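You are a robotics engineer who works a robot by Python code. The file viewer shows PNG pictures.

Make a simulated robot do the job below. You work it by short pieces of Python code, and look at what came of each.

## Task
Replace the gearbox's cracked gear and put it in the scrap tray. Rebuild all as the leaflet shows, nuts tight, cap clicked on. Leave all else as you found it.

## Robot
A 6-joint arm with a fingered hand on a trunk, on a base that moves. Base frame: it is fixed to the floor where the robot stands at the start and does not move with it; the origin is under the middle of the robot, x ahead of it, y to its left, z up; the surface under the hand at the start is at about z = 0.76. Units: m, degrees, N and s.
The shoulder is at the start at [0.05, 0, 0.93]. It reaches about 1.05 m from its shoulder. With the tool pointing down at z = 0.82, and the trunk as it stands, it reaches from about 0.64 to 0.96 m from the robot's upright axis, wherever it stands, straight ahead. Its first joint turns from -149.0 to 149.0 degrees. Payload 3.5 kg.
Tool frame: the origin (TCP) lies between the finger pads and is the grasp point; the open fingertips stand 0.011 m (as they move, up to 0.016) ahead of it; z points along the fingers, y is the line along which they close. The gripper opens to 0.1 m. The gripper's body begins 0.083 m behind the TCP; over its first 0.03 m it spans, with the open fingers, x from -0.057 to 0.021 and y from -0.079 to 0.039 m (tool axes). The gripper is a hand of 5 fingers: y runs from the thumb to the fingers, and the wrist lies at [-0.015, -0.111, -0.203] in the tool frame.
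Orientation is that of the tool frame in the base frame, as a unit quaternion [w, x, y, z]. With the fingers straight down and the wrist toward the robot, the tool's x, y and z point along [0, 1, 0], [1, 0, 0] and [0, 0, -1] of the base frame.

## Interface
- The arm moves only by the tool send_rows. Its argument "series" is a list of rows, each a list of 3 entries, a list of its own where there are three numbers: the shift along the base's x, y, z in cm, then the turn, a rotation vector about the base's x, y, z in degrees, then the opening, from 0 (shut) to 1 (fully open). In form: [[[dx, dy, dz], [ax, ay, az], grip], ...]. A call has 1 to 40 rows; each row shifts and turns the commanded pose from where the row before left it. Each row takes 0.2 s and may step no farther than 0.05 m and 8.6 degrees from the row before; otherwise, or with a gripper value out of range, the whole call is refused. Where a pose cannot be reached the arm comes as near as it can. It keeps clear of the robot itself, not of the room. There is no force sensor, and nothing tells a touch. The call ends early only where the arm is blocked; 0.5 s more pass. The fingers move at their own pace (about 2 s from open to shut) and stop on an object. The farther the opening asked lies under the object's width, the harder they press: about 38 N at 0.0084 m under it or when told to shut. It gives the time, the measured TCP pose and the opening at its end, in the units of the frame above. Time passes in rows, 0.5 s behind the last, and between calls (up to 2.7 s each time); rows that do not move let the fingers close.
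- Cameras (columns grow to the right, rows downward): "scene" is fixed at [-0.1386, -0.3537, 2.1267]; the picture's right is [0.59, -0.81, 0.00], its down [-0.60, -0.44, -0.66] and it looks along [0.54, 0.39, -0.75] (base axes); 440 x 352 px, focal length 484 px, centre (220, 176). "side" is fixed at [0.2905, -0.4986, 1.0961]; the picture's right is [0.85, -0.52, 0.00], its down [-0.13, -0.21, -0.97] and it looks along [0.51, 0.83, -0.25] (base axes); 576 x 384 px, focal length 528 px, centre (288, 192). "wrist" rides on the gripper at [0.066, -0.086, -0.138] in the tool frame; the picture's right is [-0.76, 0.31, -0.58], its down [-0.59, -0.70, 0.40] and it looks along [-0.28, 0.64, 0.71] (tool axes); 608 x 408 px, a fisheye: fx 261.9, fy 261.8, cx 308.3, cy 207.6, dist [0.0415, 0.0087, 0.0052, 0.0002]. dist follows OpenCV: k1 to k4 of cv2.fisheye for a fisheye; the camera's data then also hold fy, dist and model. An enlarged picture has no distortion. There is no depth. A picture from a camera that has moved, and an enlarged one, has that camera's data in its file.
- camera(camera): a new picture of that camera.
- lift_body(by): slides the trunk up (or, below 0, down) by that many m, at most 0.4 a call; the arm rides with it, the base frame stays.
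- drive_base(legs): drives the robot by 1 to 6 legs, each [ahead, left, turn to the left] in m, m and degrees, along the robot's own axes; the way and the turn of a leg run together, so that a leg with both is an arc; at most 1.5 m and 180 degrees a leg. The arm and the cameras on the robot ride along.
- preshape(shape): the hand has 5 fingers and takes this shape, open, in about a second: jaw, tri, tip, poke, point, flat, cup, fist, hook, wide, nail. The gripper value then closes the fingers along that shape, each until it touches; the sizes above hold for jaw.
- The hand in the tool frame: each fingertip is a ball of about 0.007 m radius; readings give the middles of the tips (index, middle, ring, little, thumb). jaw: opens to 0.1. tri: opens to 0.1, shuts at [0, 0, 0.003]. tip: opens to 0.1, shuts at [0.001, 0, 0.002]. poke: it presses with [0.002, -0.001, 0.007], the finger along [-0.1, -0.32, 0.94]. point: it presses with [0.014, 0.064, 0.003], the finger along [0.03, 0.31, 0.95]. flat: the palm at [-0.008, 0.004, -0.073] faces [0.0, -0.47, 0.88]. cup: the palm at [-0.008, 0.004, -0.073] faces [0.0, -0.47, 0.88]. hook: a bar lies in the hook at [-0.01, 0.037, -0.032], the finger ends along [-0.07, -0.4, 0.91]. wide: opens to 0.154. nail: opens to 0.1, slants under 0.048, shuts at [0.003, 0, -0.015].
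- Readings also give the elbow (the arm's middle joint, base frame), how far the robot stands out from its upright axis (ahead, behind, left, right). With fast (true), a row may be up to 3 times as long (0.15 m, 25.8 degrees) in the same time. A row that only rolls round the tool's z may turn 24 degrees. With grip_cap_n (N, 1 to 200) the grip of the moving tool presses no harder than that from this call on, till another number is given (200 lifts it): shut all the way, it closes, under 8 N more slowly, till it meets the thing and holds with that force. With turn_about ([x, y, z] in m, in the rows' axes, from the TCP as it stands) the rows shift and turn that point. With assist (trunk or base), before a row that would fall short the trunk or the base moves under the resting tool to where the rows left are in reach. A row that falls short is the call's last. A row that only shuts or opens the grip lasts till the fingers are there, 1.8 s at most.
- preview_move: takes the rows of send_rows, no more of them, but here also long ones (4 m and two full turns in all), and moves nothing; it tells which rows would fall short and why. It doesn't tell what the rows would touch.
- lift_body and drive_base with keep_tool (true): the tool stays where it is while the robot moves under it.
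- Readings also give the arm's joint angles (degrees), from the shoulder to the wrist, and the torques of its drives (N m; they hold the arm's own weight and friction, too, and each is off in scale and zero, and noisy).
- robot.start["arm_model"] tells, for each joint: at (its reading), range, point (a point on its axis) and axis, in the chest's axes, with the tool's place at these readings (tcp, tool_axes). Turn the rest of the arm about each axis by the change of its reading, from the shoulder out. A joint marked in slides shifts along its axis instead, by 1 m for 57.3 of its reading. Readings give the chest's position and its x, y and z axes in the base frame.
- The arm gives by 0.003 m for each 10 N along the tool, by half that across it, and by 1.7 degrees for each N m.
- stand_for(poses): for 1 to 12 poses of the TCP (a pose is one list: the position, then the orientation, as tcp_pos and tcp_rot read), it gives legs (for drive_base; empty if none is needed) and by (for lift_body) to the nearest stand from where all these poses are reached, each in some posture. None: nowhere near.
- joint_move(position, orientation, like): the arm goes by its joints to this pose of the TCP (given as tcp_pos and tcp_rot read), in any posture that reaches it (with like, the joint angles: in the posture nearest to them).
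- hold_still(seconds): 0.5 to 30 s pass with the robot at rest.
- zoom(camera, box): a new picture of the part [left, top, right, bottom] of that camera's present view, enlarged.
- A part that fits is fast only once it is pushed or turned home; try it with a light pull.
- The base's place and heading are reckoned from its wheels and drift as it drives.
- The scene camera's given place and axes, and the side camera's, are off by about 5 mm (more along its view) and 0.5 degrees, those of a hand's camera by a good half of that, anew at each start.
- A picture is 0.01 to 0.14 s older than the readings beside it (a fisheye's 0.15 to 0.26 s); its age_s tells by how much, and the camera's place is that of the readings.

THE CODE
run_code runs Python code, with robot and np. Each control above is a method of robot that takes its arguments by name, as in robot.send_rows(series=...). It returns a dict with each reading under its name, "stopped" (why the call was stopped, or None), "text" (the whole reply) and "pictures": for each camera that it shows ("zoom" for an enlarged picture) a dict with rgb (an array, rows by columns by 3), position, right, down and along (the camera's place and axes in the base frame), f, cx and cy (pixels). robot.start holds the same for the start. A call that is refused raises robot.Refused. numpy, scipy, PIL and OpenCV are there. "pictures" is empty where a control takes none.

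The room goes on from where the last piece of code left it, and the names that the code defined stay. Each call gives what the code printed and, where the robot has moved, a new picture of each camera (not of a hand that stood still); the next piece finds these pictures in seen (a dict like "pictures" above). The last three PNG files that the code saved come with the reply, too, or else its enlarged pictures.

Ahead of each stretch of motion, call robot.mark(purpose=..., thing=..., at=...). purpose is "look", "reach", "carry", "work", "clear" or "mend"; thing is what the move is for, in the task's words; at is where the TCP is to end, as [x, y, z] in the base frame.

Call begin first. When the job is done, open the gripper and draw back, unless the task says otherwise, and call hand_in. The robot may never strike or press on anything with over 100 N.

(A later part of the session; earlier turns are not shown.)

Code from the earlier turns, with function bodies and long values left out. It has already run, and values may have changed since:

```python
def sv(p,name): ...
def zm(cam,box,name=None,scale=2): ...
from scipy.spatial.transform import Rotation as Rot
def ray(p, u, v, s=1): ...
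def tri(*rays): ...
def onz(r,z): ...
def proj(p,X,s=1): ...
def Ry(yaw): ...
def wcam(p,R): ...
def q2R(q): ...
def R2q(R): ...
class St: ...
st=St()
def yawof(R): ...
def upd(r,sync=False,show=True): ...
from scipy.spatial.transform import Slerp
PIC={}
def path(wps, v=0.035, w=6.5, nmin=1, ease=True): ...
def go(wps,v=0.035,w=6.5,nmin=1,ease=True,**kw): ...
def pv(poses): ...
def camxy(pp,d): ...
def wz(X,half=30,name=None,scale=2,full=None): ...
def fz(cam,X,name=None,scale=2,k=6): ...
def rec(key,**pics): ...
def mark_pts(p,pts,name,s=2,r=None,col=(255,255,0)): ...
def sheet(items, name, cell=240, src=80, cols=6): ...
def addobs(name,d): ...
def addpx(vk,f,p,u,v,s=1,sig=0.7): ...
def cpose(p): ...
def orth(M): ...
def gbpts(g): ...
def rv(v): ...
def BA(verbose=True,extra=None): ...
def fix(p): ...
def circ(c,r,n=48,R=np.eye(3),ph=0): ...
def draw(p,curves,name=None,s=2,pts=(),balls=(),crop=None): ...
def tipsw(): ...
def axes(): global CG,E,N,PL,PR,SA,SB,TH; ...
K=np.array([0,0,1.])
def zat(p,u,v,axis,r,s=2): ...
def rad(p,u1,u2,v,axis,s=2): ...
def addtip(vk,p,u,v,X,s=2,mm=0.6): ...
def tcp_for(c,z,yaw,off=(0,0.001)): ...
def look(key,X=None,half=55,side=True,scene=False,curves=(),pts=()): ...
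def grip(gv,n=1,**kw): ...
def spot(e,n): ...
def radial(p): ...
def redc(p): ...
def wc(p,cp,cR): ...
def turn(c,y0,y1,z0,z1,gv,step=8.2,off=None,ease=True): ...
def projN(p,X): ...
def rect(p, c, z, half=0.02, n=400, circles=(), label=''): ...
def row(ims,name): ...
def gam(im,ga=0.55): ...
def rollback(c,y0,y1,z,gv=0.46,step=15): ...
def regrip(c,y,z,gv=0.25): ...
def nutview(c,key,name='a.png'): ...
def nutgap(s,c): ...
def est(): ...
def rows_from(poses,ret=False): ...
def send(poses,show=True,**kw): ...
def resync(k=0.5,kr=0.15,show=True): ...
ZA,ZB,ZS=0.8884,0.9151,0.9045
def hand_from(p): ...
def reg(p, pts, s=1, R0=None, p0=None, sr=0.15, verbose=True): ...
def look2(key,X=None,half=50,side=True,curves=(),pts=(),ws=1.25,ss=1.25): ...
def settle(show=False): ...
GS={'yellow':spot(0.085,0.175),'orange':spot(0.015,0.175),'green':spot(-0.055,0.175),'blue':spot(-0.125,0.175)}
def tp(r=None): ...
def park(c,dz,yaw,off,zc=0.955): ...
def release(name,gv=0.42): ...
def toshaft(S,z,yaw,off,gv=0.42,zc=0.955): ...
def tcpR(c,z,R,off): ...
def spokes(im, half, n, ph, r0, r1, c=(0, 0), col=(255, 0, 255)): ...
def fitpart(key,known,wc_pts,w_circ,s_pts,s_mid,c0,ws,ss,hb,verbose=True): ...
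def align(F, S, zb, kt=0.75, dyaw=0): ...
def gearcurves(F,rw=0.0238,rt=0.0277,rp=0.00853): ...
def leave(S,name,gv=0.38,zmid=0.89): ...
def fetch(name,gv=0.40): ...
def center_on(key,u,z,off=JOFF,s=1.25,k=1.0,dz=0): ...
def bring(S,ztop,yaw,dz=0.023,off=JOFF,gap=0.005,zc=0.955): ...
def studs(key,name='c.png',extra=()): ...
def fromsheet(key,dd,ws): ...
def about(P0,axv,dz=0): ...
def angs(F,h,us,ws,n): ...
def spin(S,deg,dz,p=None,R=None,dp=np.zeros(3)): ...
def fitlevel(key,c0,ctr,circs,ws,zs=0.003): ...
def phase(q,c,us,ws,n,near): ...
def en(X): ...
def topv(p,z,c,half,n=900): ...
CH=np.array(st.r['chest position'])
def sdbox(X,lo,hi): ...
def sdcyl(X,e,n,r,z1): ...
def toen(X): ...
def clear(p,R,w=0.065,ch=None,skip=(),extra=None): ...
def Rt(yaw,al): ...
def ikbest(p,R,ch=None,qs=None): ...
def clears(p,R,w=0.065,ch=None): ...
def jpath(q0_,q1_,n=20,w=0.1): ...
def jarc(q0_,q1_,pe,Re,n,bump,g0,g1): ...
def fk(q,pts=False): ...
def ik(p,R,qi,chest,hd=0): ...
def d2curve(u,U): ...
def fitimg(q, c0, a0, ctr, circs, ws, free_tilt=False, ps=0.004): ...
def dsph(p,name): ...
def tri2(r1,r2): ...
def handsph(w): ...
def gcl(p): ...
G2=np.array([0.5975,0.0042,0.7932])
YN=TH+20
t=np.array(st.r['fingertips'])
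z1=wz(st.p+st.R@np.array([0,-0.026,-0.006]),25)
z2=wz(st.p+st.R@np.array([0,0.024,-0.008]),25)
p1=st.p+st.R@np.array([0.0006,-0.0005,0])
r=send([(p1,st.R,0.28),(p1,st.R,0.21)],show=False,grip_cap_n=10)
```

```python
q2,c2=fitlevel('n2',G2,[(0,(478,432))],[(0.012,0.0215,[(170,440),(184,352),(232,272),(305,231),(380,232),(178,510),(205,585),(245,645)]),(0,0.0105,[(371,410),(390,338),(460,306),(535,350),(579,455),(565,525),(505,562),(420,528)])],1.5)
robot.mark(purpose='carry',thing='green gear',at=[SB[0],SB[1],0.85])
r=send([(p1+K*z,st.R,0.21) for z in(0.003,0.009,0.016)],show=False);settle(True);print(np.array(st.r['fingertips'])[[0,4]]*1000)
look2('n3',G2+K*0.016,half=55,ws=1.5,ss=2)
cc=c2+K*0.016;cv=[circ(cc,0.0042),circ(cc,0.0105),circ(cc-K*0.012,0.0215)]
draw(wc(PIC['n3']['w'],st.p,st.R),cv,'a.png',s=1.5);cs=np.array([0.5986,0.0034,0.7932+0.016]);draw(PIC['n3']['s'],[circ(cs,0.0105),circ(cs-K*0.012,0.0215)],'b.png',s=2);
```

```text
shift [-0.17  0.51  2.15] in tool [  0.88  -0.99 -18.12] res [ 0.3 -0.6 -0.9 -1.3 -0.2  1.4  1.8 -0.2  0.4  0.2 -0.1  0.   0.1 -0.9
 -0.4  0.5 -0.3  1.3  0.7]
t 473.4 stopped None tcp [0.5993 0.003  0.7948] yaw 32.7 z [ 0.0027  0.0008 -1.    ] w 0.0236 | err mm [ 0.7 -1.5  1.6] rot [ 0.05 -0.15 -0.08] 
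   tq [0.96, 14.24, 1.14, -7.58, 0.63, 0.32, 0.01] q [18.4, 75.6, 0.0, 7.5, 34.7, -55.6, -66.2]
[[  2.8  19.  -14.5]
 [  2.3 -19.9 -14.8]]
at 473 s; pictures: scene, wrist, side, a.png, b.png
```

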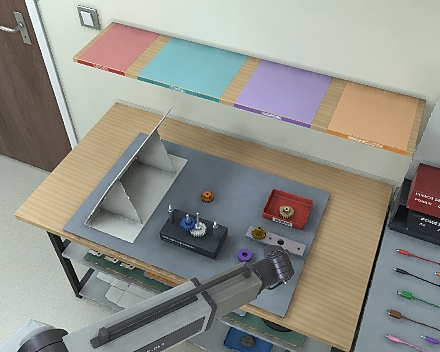

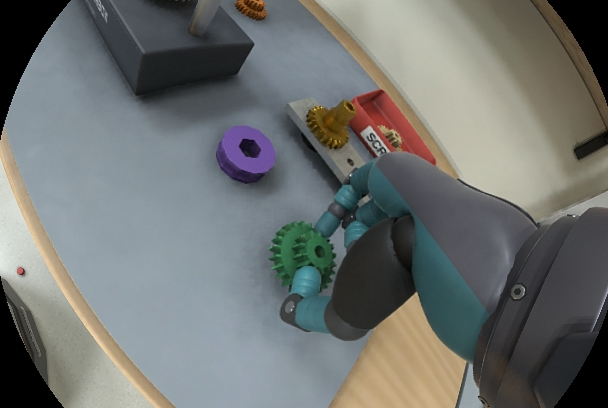

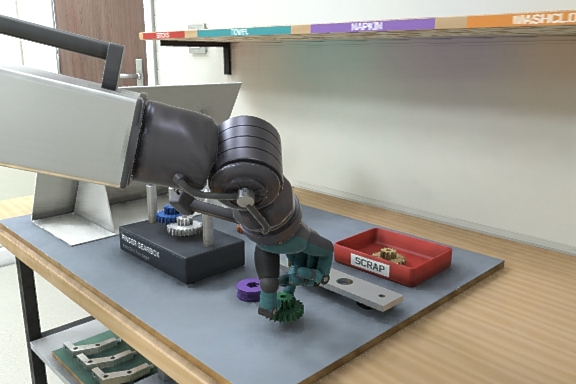

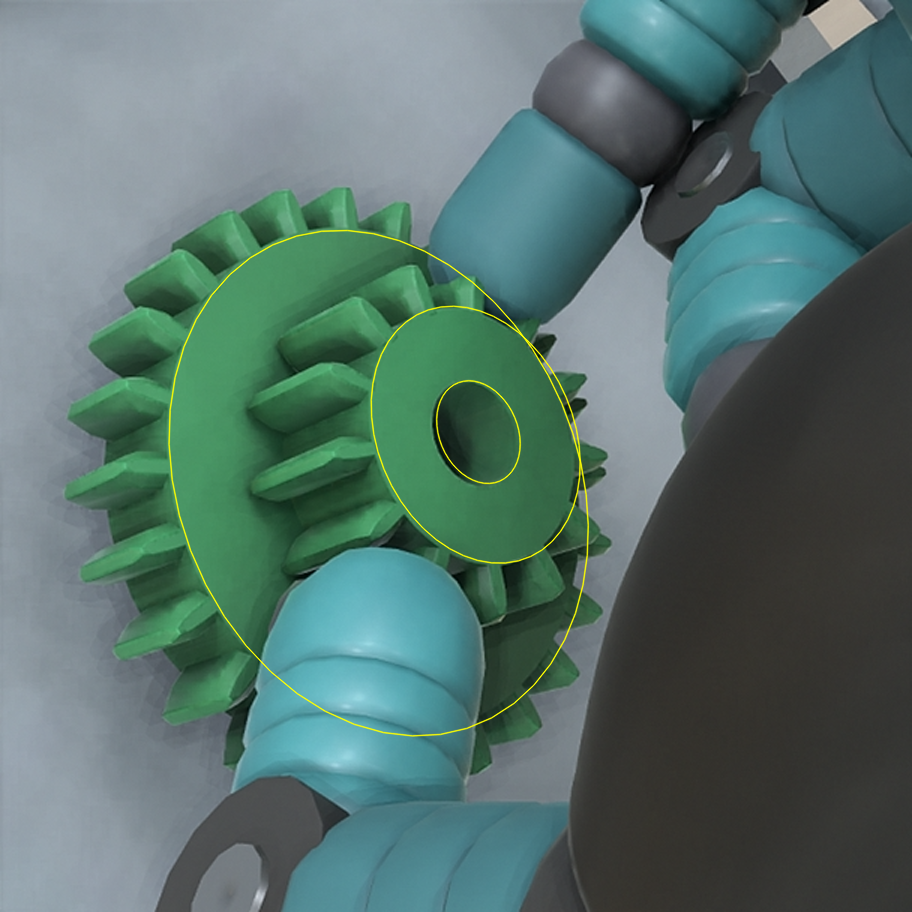

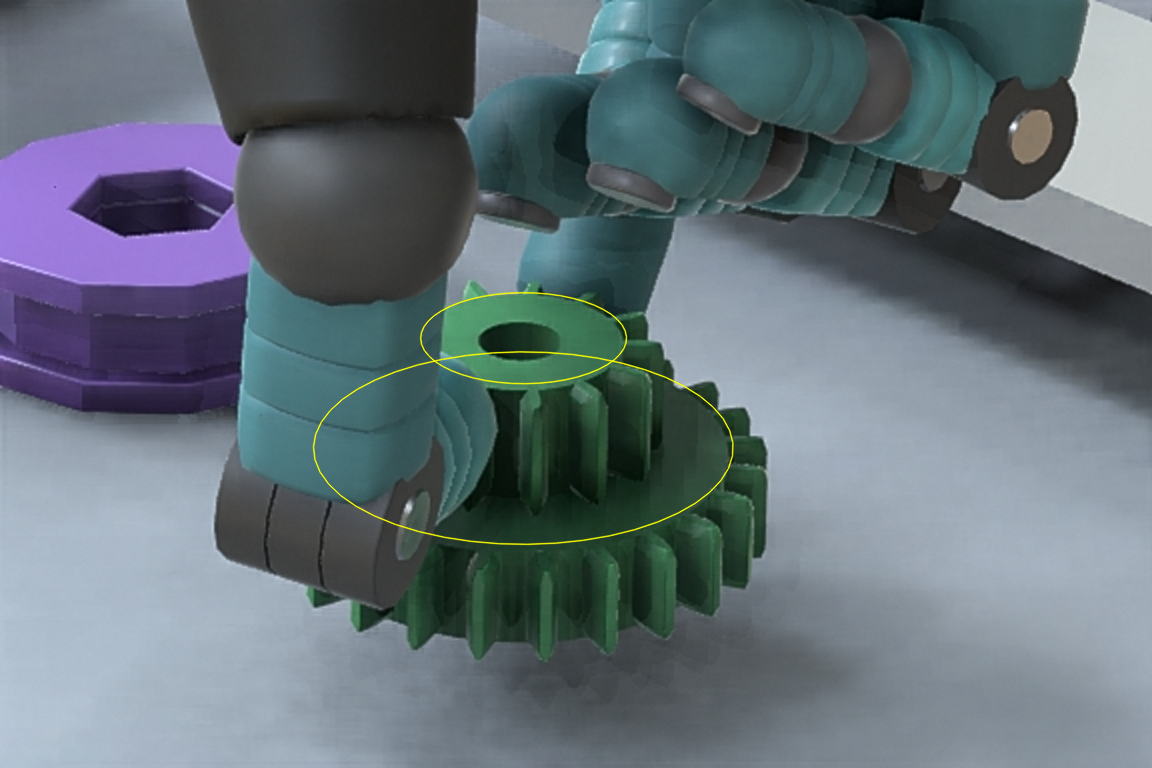

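```python
q3=fix(wc(PIC['n3']['w'],st.p,st.R))
pg=phase(q3,cc-K*0.012,[(168,398),(168,465),(184,535),(212,602),(187,332),(221,282),(264,245),(307,229),(355,226),(250,660)],1.5,24,90)
dy=(87.05-pg+7.5)%15-7.5;YG=YN+dy;print('dyaw',dy,YG)
offG=(st.R.T@(cc-st.p))[:2]
robot.mark(purpose='carry',thing='green gear',at=[SB[0],SB[1],0.85])
bring(SB,ZB,YG,dz=0.0042,off=offG,gap=0.0045,zc=0.945)
cB=np.array([SB[0],SB[1],ZB+0.0045+0.022])
look2('g4',cB-K*0.012,half=55,curves=[circ(cB,0.0042),circ(cB-K*0.012,0.0215),circ([SB[0],SB[1],ZB],0.004)],ws=1.5,ss=1.5);studs('g4')
```

```text
[[127.3, 21.8], [141.7, 21.7], [156.5, 21.6], [171.0, 21.7], [111.2, 21.7], [95.4, 21.5], [79.5, 21.8], [66.1, 21.8], [52.2, 21.9], [-175.1, 22.1]] tooth nearest 90: 96.1
dyaw 5.952384524642824 38.69859184085711
t 478.2 stopped None tcp [0.5728 0.2573 0.9247] yaw 38.6 z [-0.0009 -0.0018 -1.    ] w 0.0233 | err mm [ 1.6 -0.5  0.9] rot [-0.1   0.05 -0.13] 
   tq [0.89, 13.4, 1.31, -2.63, 0.45, 0.74, -0.01] q [-6.1, 87.8, 0.0, 3.8, 22.5, -57.6, -39.6]
w 23.3 idx [  2.8  19.  -14.5] mid [ -8.5 -14.3 -45.3] th [  2.3 -19.9 -14.8]
at 478 s; pictures: scene, wrist, side, a.png, b.png, c.png
```

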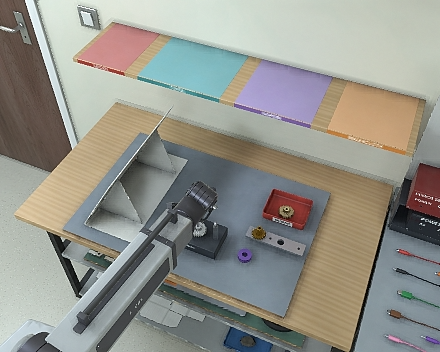

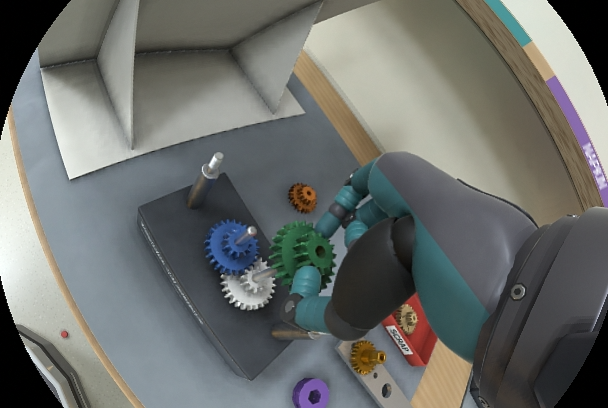

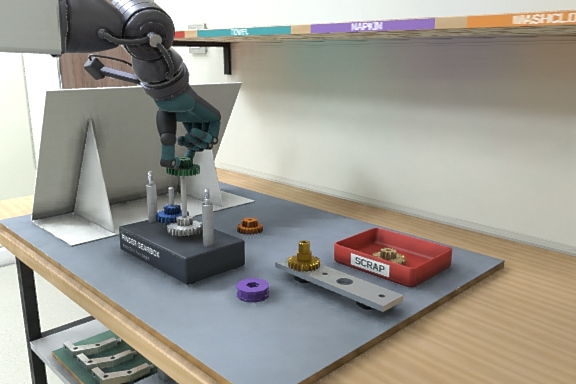

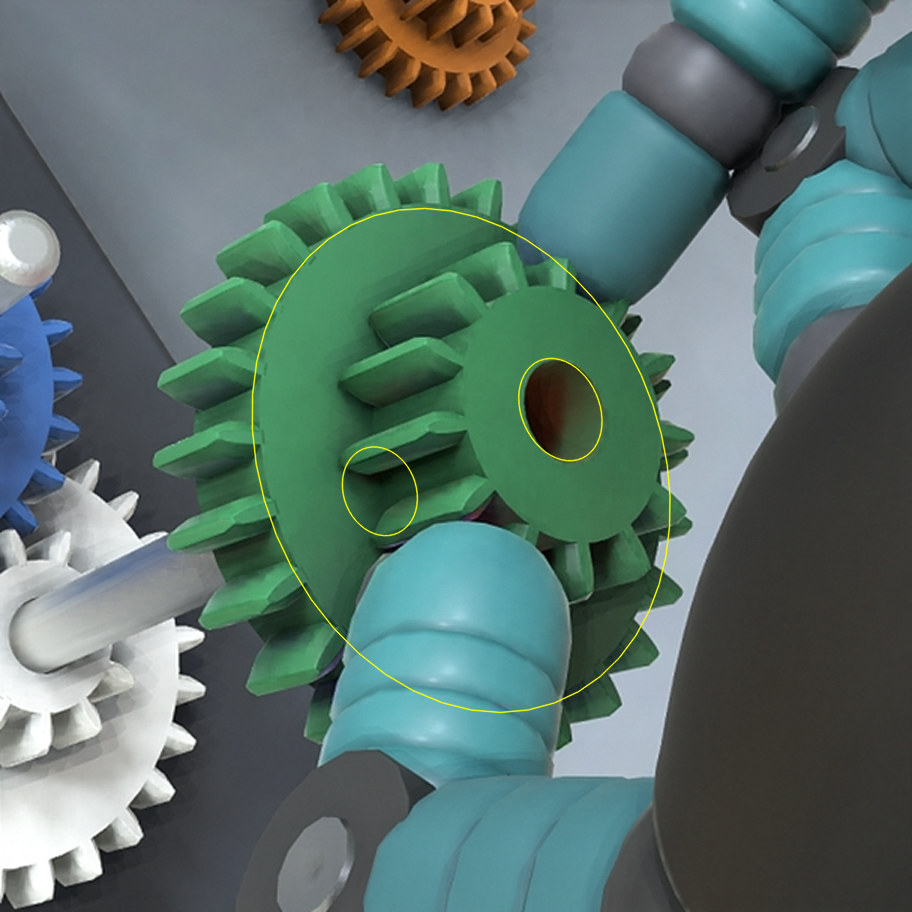

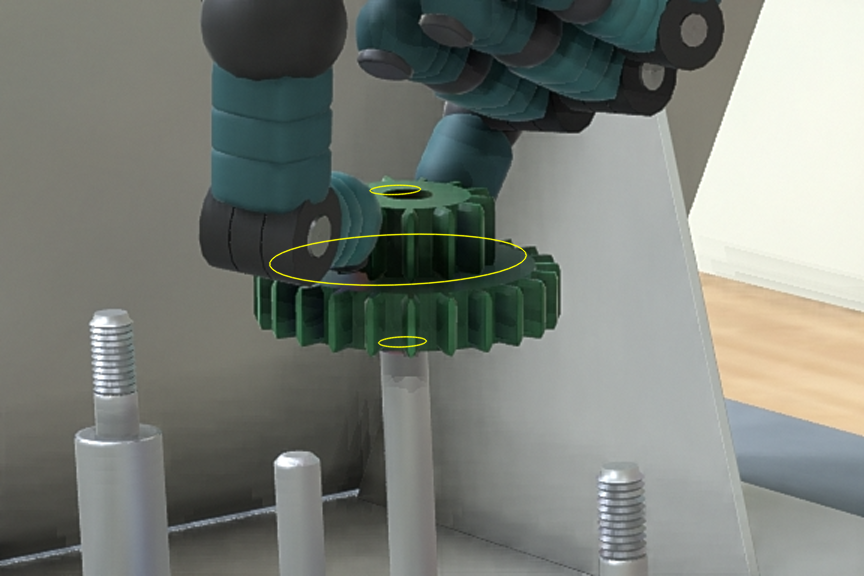

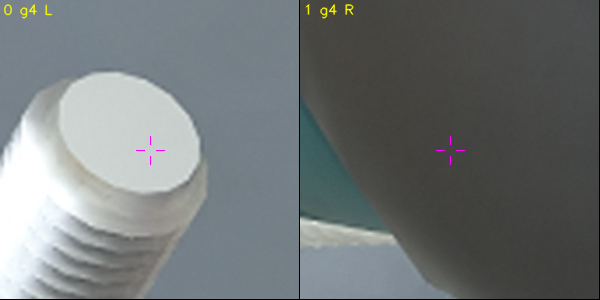

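```python
kn=fromsheet('g4',{0:(129,132)},1.5)+[(np.array([SA[0],SA[1],ZA]),(29,245)),(np.array([SB[0],SB[1],0.846]),(46,634))]
F=fitpart('g4',kn,[(0,(563,410))],[(0.012,0.0217,[(254,420),(270,322),(315,255),(385,210),(450,210),(262,490),(290,570),(325,625)]),(0,0.0106,[(462,385),(480,320),(545,285),(620,325),(665,430),(655,495),(595,541),(510,505)])],[(0,(406,193))],[(0.017,407.5,295)],cB,1.5,1.5,0.022)
print('bottom - shaft mm',(F['bot']-[SB[0],SB[1],ZB])*1000)
cv=gearcurves(F,0.0217,0.026,0.0106)
draw(F['q'],cv,'a.png',s=1.5);draw(PIC['g4']['s'],cv,'b.png',s=1.5)
angs(F,0.012,[(256,380),(256,447),(272,515),(302,585),(275,312),(309,261),(352,223),(396,207),(443,206),(338,640)],1.5,24)
im=rect(F['q'],SA,0.857,half=0.02) 
```

```text
hand-cmd [ 0.94 -0.74 -0.6 ] [ 0.03  0.45 -0.01] | top [0.5713 0.2568 0.941 ] bottom [0.5708 0.2571 0.919 ] tilt deg [ 1.28 -0.7 ] sd [0.17 0.32 0.16] [0.51 0.49] 
res [ 0.  -0.2 -0.4 -0.3 -0.6  0.6  1.4  0.9  0.2  0.  -1.2  0.6 -0.5  0.8
  1.8  2.1 -1.8 -1.6  0.1  0.8  0.3 -0.1 -0.9 -1.3 -0.7  0.2 -0.1]
bottom - shaft mm [ 0.9408 -0.8251  3.8927]
[[134.2, 21.7], [148.6, 21.7], [162.8, 21.6], [178.1, 21.8], [117.6, 21.6], [101.4, 21.5], [85.1, 21.8], [71.3, 21.9], [57.6, 21.9], [-168.7, 22.1]] tooth nearest -90: -92.7
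at 478 s; pictures: a.png, b.png
```

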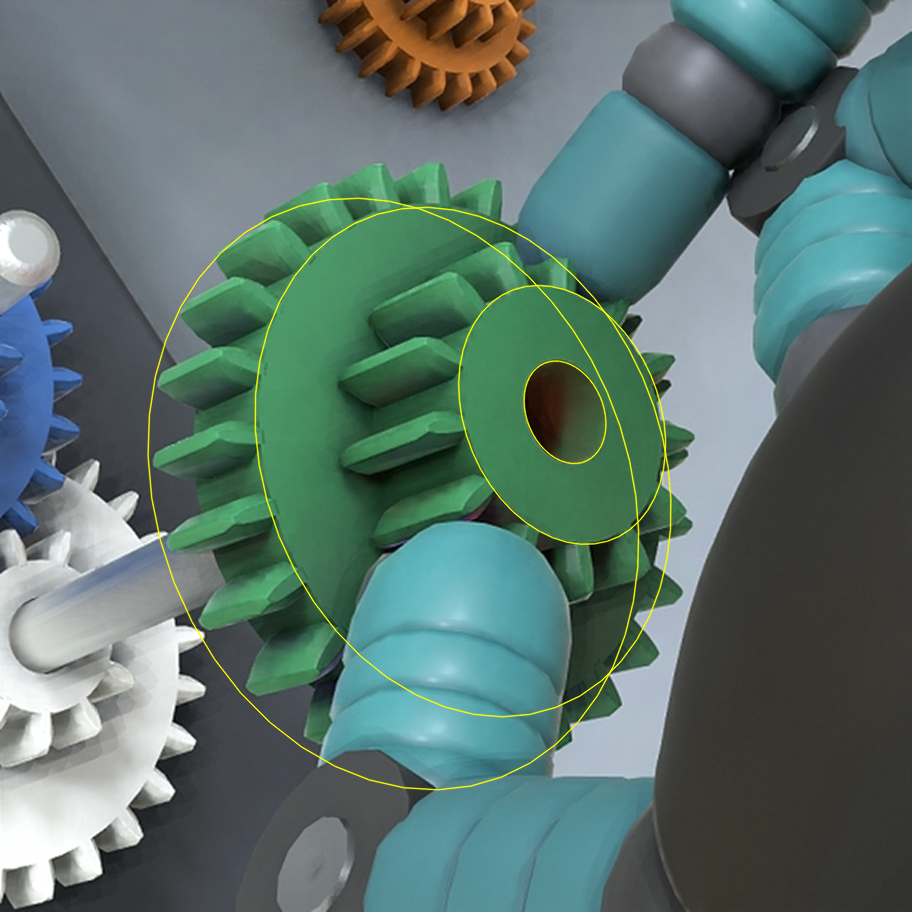

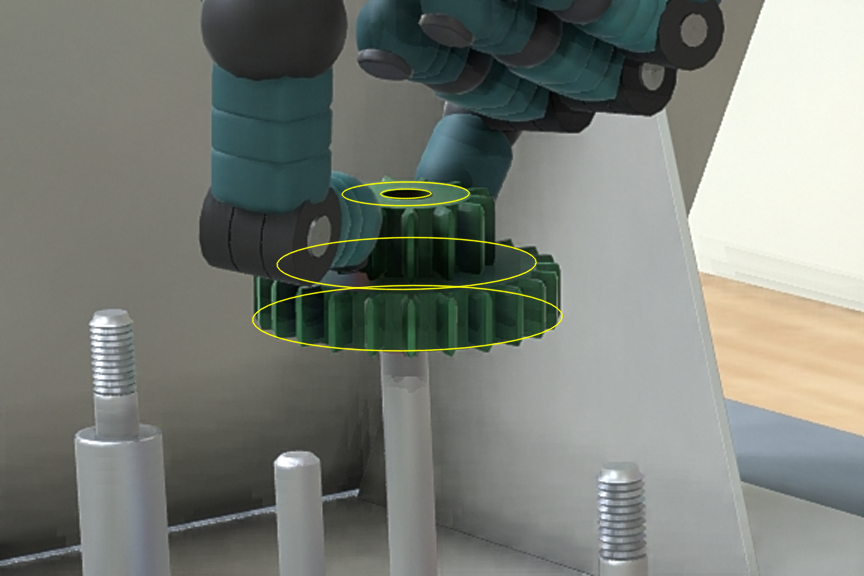

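```python
p1,R1=align(F,SB,ZB+0.002,kt=0.7)
robot.mark(purpose='carry',thing='green gear',at=list(p1-K*0.071))
r=send([(p1+K*0.001,R1,st.g),(p1,R1,st.g),(p1-K*0.002,R1,st.g),(p1-K*0.005,R1,st.g),(p1-K*0.009,R1,st.g)],show=False);settle(True);print(tp())
cB=np.array([SB[0],SB[1],ZB-0.007+0.022])
look2('g5',cB-K*0.012,half=55,ws=1.5,ss=1.5,curves=[circ(cB,0.0042),circ(cB-K*0.012,0.0217)])
draw(wc(PIC['g5']['w'],st.p+F['dp'],st.R),[circ(cB,0.0042),circ(cB-K*0.012,0.0217),circ([SA[0],SA[1],ZA],0.004)],'a.png',s=1.5);
```

```text
t 480.0 stopped None tcp [0.571  0.2584 0.9146] yaw 38.7 z [ 0.019  -0.0113 -0.9998] w 0.0233 | err mm [ 0.8 -0.3  1.7] rot [-0.16 -0.19 -0.03] 
   tq [0.75, 13.61, 1.19, -3.52, 0.49, 0.75, 0.0] q [-6.5, 86.5, 0.0, 3.6, 22.2, -55.4, -40.3]
w 23.3 idx [  2.8  19.  -14.5] mid [ -8.5 -14.3 -45.3] th [  2.3 -19.9 -14.8]
at 480 s; pictures: scene, wrist, side, b.png, a.png
```

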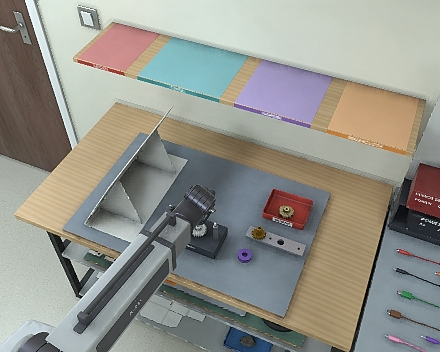

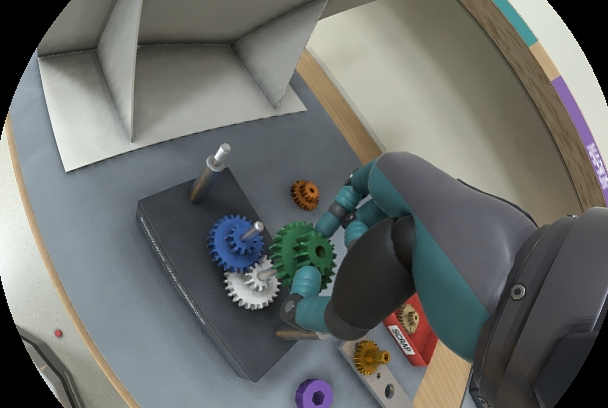

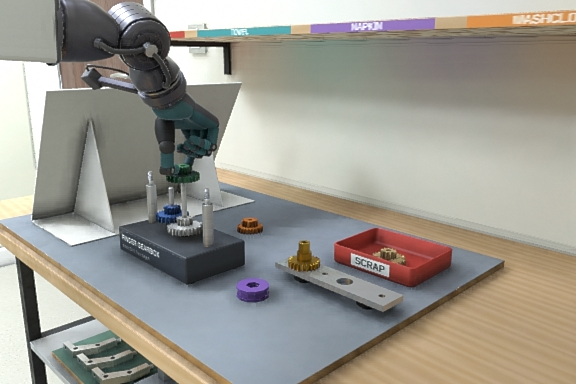

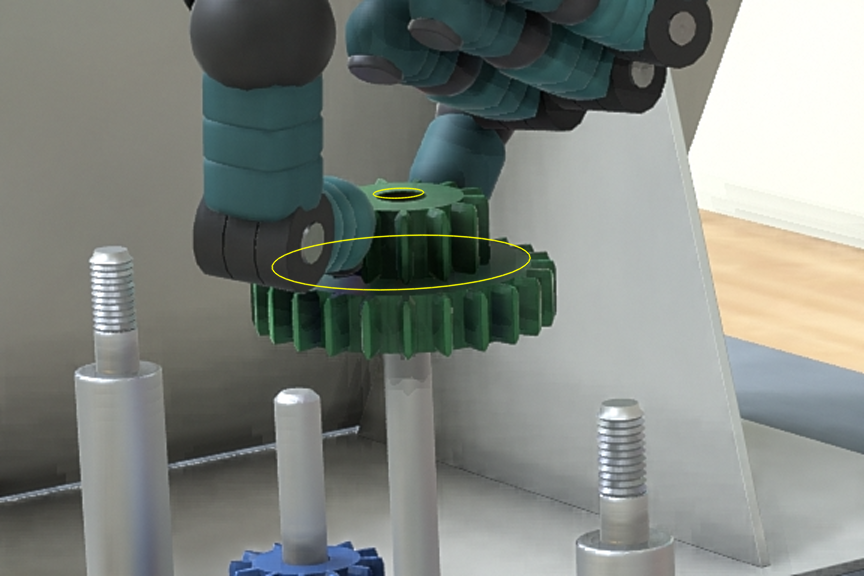

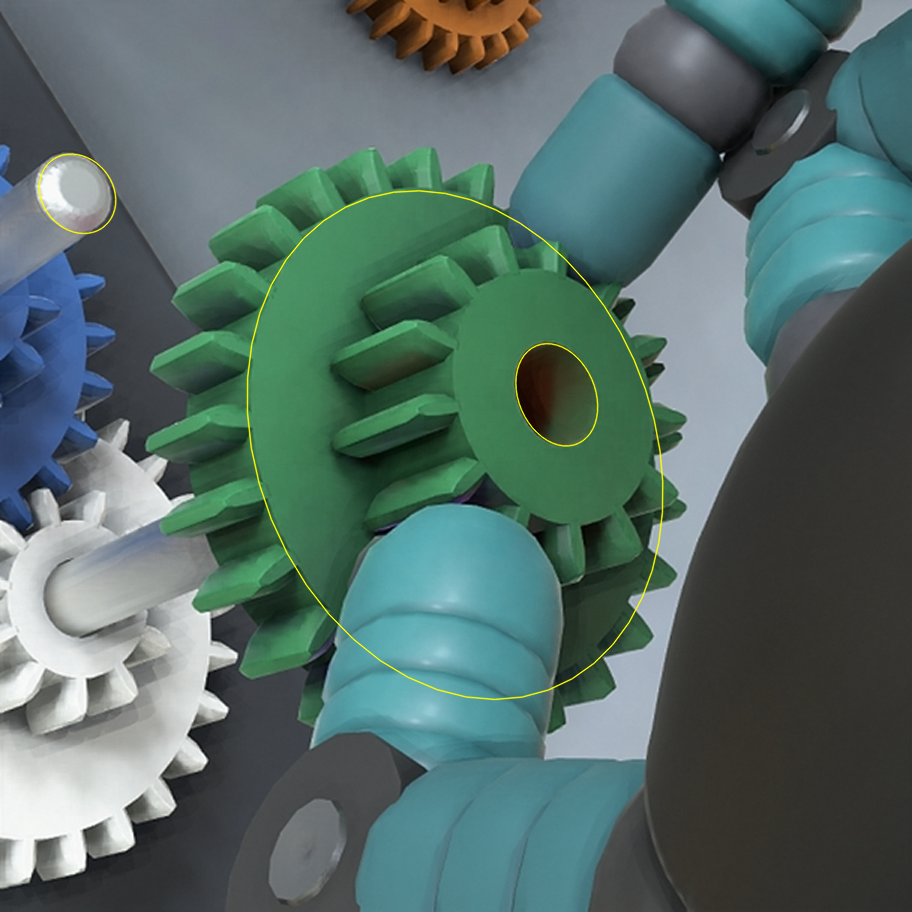

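```python
PN=np.array([0.0015,-0.0005,-0.0146])
def lean(p,R,al,dz):
    c=p+R@PN;R2=R@Rot.from_euler('y',-al,degrees=True).as_matrix();return c-R2@PN+K*dz,R2
pa,Ra=st.p.copy(),st.R.copy();gv=st.g
ps=[lean(pa,Ra,al,dz)+(gv,) for al,dz in[(0,-0.003),(0,-0.008),(0,-0.014),(-1.5,-0.019),(-3.2,-0.024),(-4.8,-0.029),(-6,-0.034),(-6,-0.040),(-6,-0.046),(-6,-0.051),(-6,-0.055)]]
r=send(ps,show=False);settle(True);print(tp())
cB=np.array([SB[0],SB[1],ZB-0.062+0.022])
look2('g6',cB-K*0.012,half=55,ws=1.5,ss=1.5,curves=[circ(cB,0.0042),circ(cB-K*0.012,0.0217)])
draw(wc(PIC['g6']['w'],st.p+F['dp'],st.R),[circ(cB,0.0042),circ(cB-K*0.012,0.0217),circ([SA[0],SA[1],ZA],0.004)],'a.png',s=1.5);
```

```text
t 483.2 stopped None tcp [0.5708 0.2577 0.8604] yaw 38.7 z [-0.0459  0.0707 -0.9964] w 0.0231 | err mm [ 1.6 -2.2  2.6] rot [-0.13 -0.22  0.05] 
   tq [3.18, 13.33, 1.19, -5.16, 0.08, 0.81, -0.05] q [-4.7, 80.8, 0.0, 4.6, 29.3, -54.1, -44.2]
w 23.1 idx [  2.9  17.7 -13.1] mid [ -7.9 -15.  -49.2] th [  2.9 -20.8 -15.4]
at 483 s; pictures: scene, wrist, side, b.png, a.png
```

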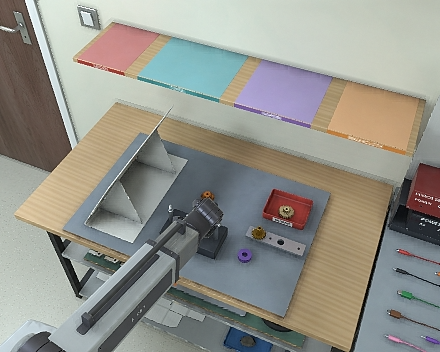

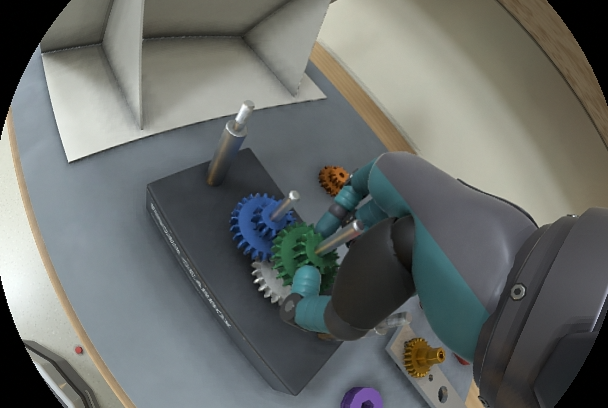

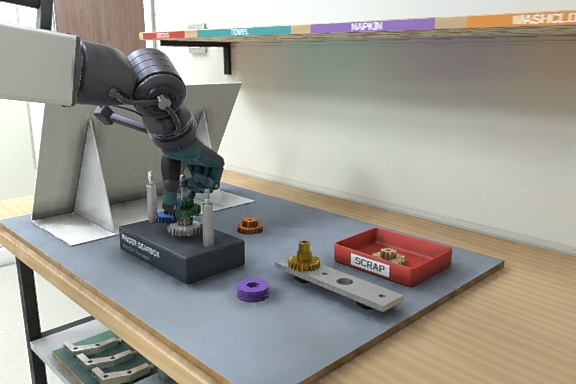

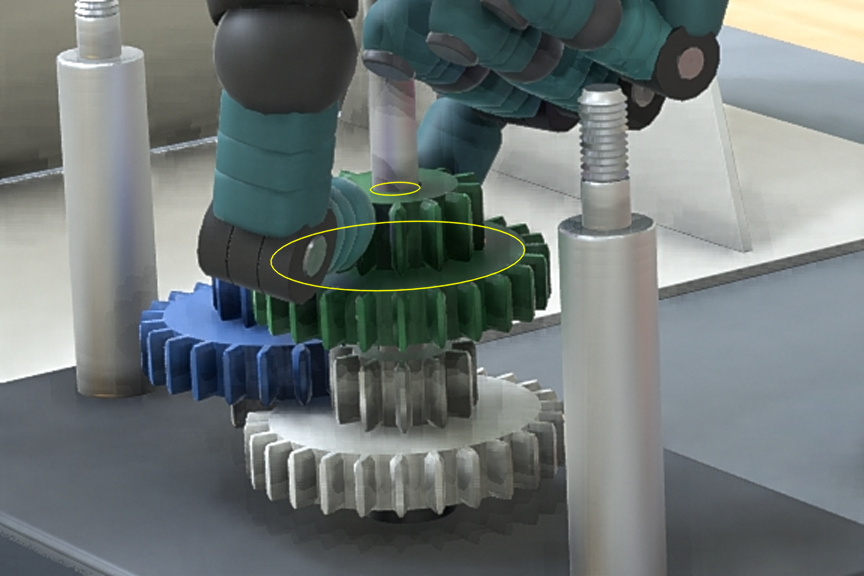

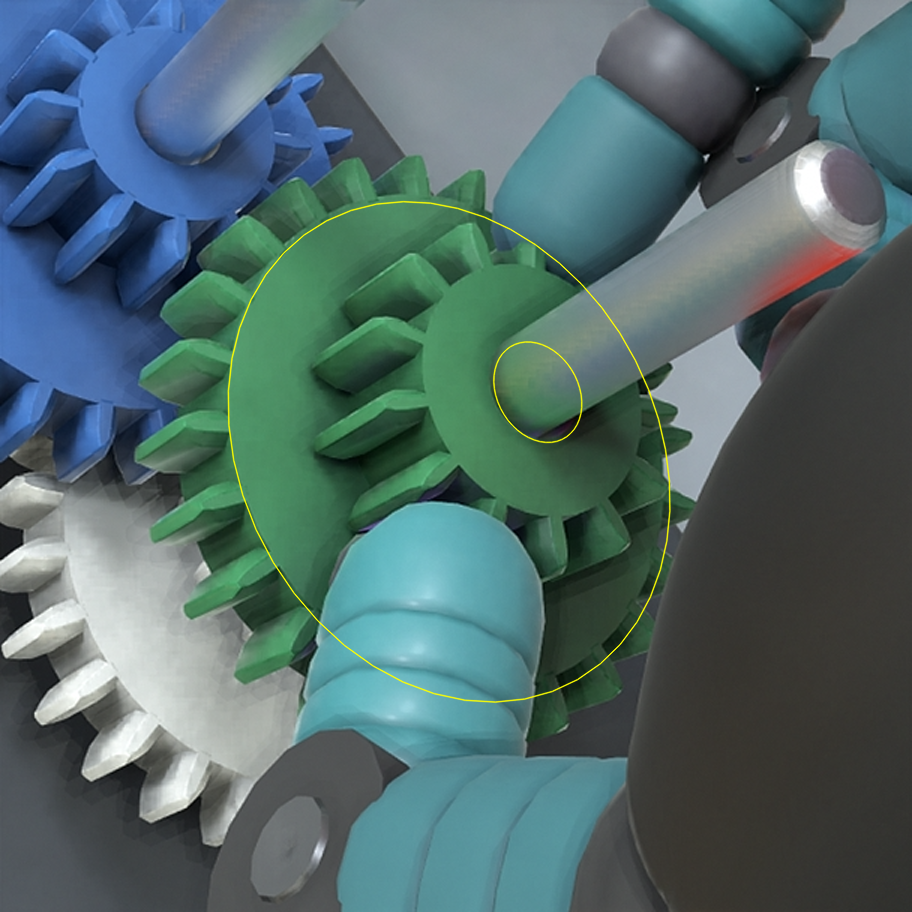

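```python
pb_=st.p+np.array([0.0006,-0.0012,0])
r=send([(pb_-K*0.003,st.R,gv),(pb_-K*0.0055,st.R,gv),(pb_-K*0.007,st.R,gv)],show=False);print(r['tcp_pos'],r['joint torques'])
robot.mark(purpose='clear',thing='green gear',at=[SB[0],SB[1],0.93])
r=send([(st.p,st.R,0.29),(st.p,st.R,0.38)],show=False);settle(True);print(tp())
cB=np.array([SB[0],SB[1],0.868])
look2('g7',cB-K*0.012,half=55,ws=1.5,ss=1.5,curves=[circ(cB,0.0042),circ(cB-K*0.012,0.0217)])
```

```text
[0.5705, 0.2584, 0.8524] [3.98, 12.03, 1.27, -3.47, -0.08, 1.11, -0.11]
t 486.4 stopped None tcp [0.5712 0.2578 0.8529] yaw 38.6 z [-0.0476  0.0717 -0.9963] w 0.038 | err mm [ 1.4 -0.9  2.1] rot [-0.08 -0.11 -0.1 ] 
   tq [0.87, 13.24, 1.1, -6.1, 0.51, 0.6, -0.01] q [-4.5, 80.0, 0.0, 4.7, 29.8, -53.4, -44.9]
w 38.0 idx [  1.   26.  -13.1] mid [ -8.  -12.  -31.8] th [  1.8 -26.6 -13.5]
at 486 s; pictures: scene, wrist, side, a.png, b.png
```

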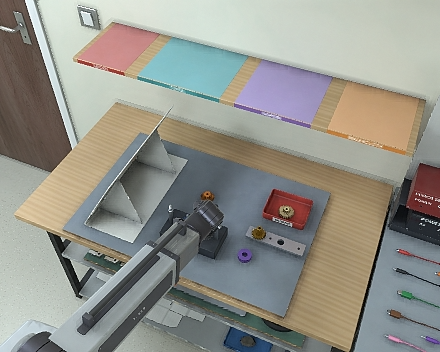

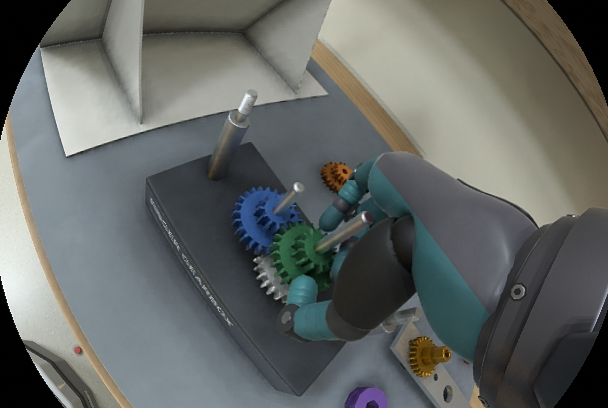

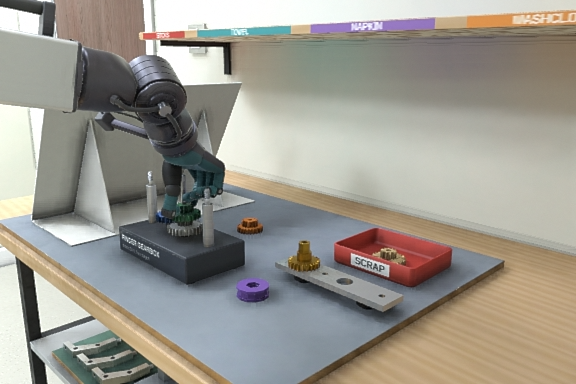

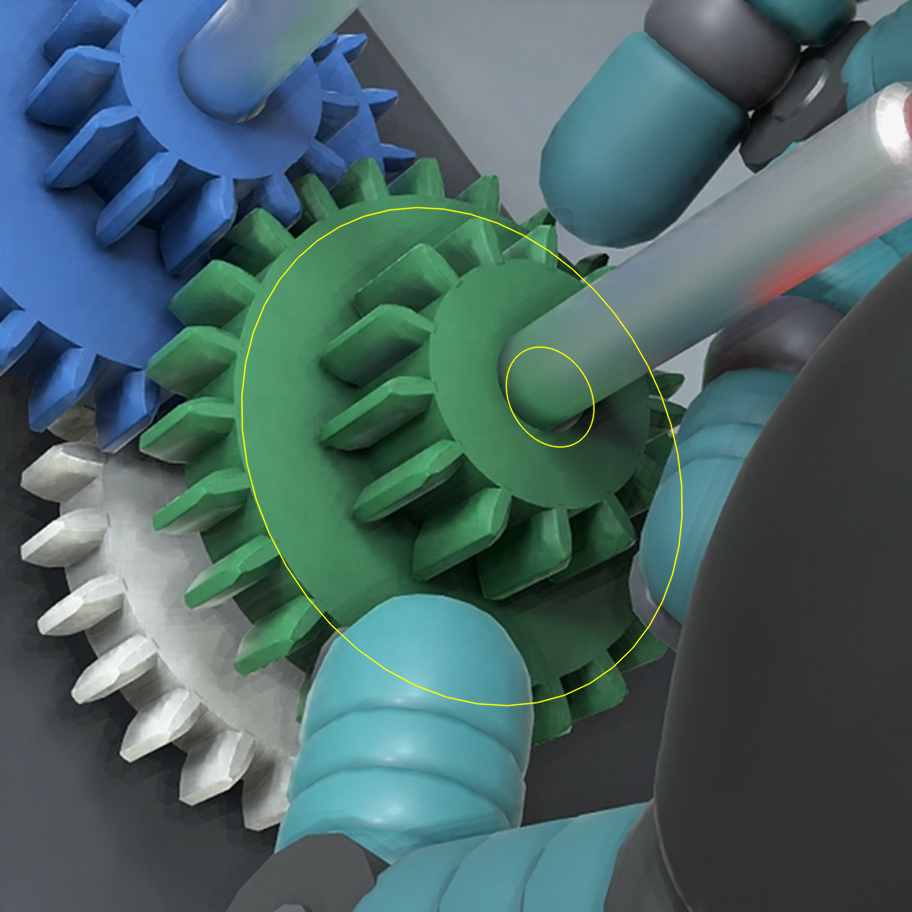

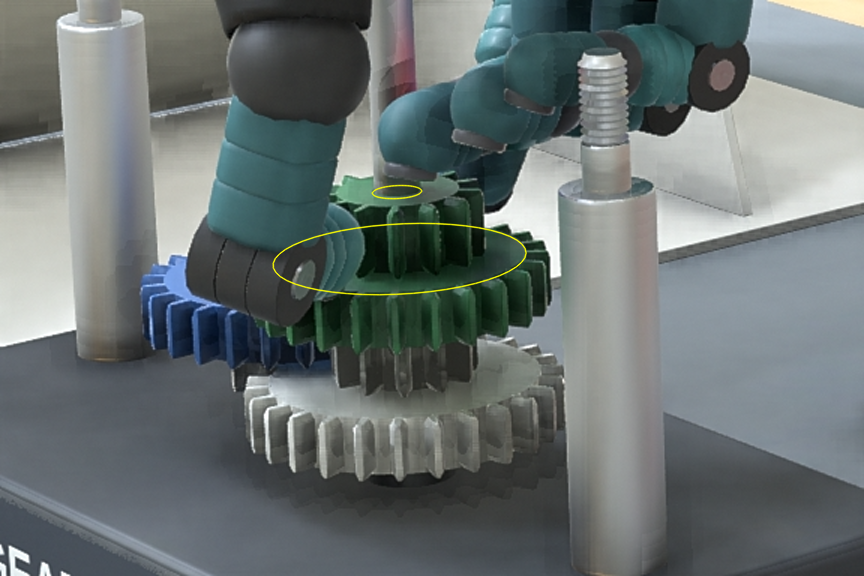

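```python
for yaw in(135,143,150,158,165):
    out=[]
    for z in(0.925,0.897,0.861):
        p,R=tcp_for(SA,z,yaw,(0.001,-0.001));q_,e_=ik(p,R,[-10,85,0,15,20,-100,-150],CH);out.append((q_[[3,4,5,6]].round().astype(int).tolist(),round(e_,3)))
    print(yaw,out)
for yaw in(-120,-135,-150):
    out=[]
    for z in(0.925,0.897,0.861):
        p,R=tcp_for(SA,z,yaw,(0.001,-0.001));q_,e_=ik(p,R,[-20,85,0,15,-20,-100,130],CH);out.append((q_[[3,4,5,6]].round().astype(int).tolist(),round(e_,3)))
    print(yaw,out)
for yaw in(33,60,75,90):
    p,R=tcp_for(GS['orange'],0.777,yaw,(0.001,-0.001));q_,e_=ik(p,R,st.q,CH);print('pick',yaw,q_.round(),round(e_,3),clears(p,R,0.04))
```

```text
135 [([13, 31, -109, -121], np.float64(0.0)), ([13, 31, -107, -123], np.float64(0.0)), ([13, 30, -105, -124], np.float64(0.0))]
143 [([14, 28, -113, -128], np.float64(0.0)), ([14, 28, -111, -129], np.float64(0.0)), ([14, 27, -108, -130], np.float64(0.0))]
150 [([14, 26, -115, -134], np.float64(0.014)), ([14, 25, -114, -135], np.float64(0.0)), ([14, 25, -111, -136], np.float64(0.0))]
158 [([14, 22, -115, -141], np.float64(0.069)), ([14, 22, -115, -142], np.float64(0.029)), ([15, 21, -114, -143], np.float64(0.0))]
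165 [([13, 19, -115, -147], np.float64(0.111)), ([14, 18, -115, -148], np.float64(0.07)), ([15, 18, -115, -149], np.float64(0.019))]
-120 [([13, -24, -115, 138], np.float64(0.041)), ([13, -24, -115, 139], np.float64(0.002)), ([13, -23, -112, 140], np.float64(0.0))]
-135 [([12, -17, -115, 152], np.float64(0.131)), ([13, -16, -115, 152], np.float64(0.09)), ([14, -16, -115, 153], np.float64(0.037))]
-150 [([12, -8, -115, 167], np.float64(0.187)), ([13, -8, -115, 167], np.float64(0.144)), ([14, -8, -115, 168], np.float64(0.09))]
pick 33 [-12.  77.   0.  14.  18. -43. -30.] 0.0 {'table': (4, 0), 'ora': (-8, 0)}
pick 60 [ -9.  77.   0.  16.  34. -57. -64.] 0.0 {'table': (4, 0), 'ora': (-8, 0)}
pick 75 [ -8.  78.   0.  18.  37. -66. -79.] 0.0 {'table': (4, 0), 'ora': (-8, 0)}
pick 90 [ -8.  78.   0.  19.  38. -74. -91.] 0.03 {'table': (4, 0), 'ora': (-8, 0)}
at 486 s; pictures: none, as the robot has not moved
```

```python
O=np.array([GS['orange'][0],GS['orange'][1],0.7932])
s2=fz('scene',O);s3=fz('side',O);rec('o',sc=s2,s=s3)
a=rect(s2,O,0.7932,half=0.03,n=500,circles=(0.0042,0.0115));b=rect(s2,O,0.7812,half=0.03,n=500,circles=(0.0205,))
d=PIC['g7'];qg,_=reg(d['w'],[(np.array([SB[0],SB[1],0.868]),(541,384)),(np.array([SA[0],SA[1],0.857]),(222,72))],s=1.5,R0=d['cR'],p0=d['cp'])
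pgp=phase(qg,np.array([SB[0],SB[1],0.868]),[(431,387),(433,326),(456,279),(497,260),(459,449),(506,492),(562,508),(615,494),(548,266)],1.5,13,90)
c_=spokes(rect(qg,SB,0.868,half=0.02,n=500),0.02,13,pgp,0.008,0.016)
row([a,b,c_],'a.png')
```

```text
hand - cmd mm [ 1.61 -1.31 -1.89] rot [-0.23  0.    0.17] res [ 0.4 -2.4 -0.6  2.8]
[[151.7, 10.5], [123.3, 10.3], [95.7, 10.5], [69.9, 10.4], [-179.9, 10.5], [-152.6, 10.4], [-124.1, 10.3], [-93.9, 10.5], [42.0, 10.3]] tooth nearest 90: 97.0
at 486 s; pictures: a.png
```

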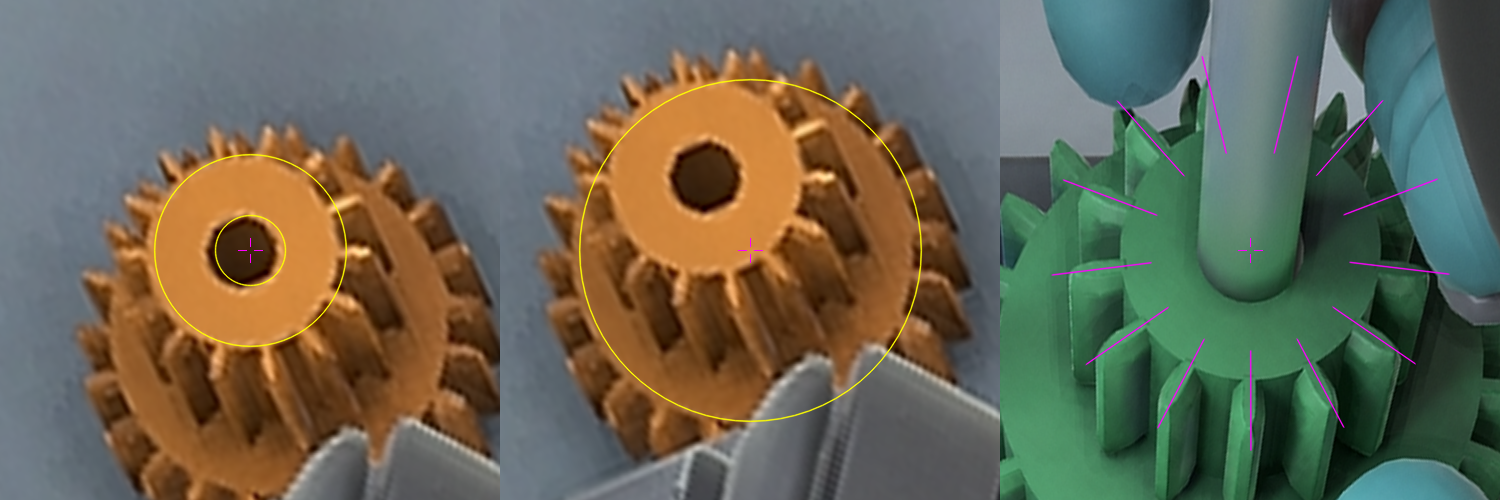

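```python
O=O+E*0.0009;YO=66;NO=(0.0018,-0.0004)
p,R=tcp_for(O,0.797,YO,NO);a=st.p.copy();d=p-a;d[2]=0;R_=st.R.copy();sl=Slerp([0,1],Rot.from_matrix([R_,R]))
w0=a.copy();w0[2]=0.912;w1=a+d*0.15;w1[2]=0.93;w2=a+d*0.6;w2[2]=0.915;w3=p-d*0.02;w3[2]=0.84
ps=path([(w0,R_,0.38),(w1,sl(0.15).as_matrix(),0.40),(w2,sl(0.65).as_matrix(),0.42),(w3,R,0.42),(p+K*0.008,R,0.42),(p,R,0.42)],v=0.036)
robot.mark(purpose='reach',thing='orange gear',at=list(p-K*0.019))
r=send(ps,show=False);settle(True);print(tp())
look2('o0',O-K*0.004,half=55,ws=1.5,ss=1.5,curves=[circ(O,0.0042),circ(O-K*0.012,0.0205)])
```

```text
t 489.5 stopped None tcp [0.7317 0.3437 0.797 ] yaw 65.8 z [ 0.0004  0.002  -1.    ] w 0.0414 | err mm [ 0.2 -0.1 -0. ] rot [ 0.11 -0.03 -0.24] 
   tq [1.18, 18.72, 1.14, -6.42, 0.62, 0.29, 0.01] q [-9.0, 78.8, 0.0, 16.7, 35.1, -61.5, -69.2]
w 41.4 idx [  2.5  28.  -13.9] mid [ -8.  -12.  -31.8] th [  1.1 -27.4 -14. ]
at 489 s; pictures: scene, wrist, side, a.png, b.png
```

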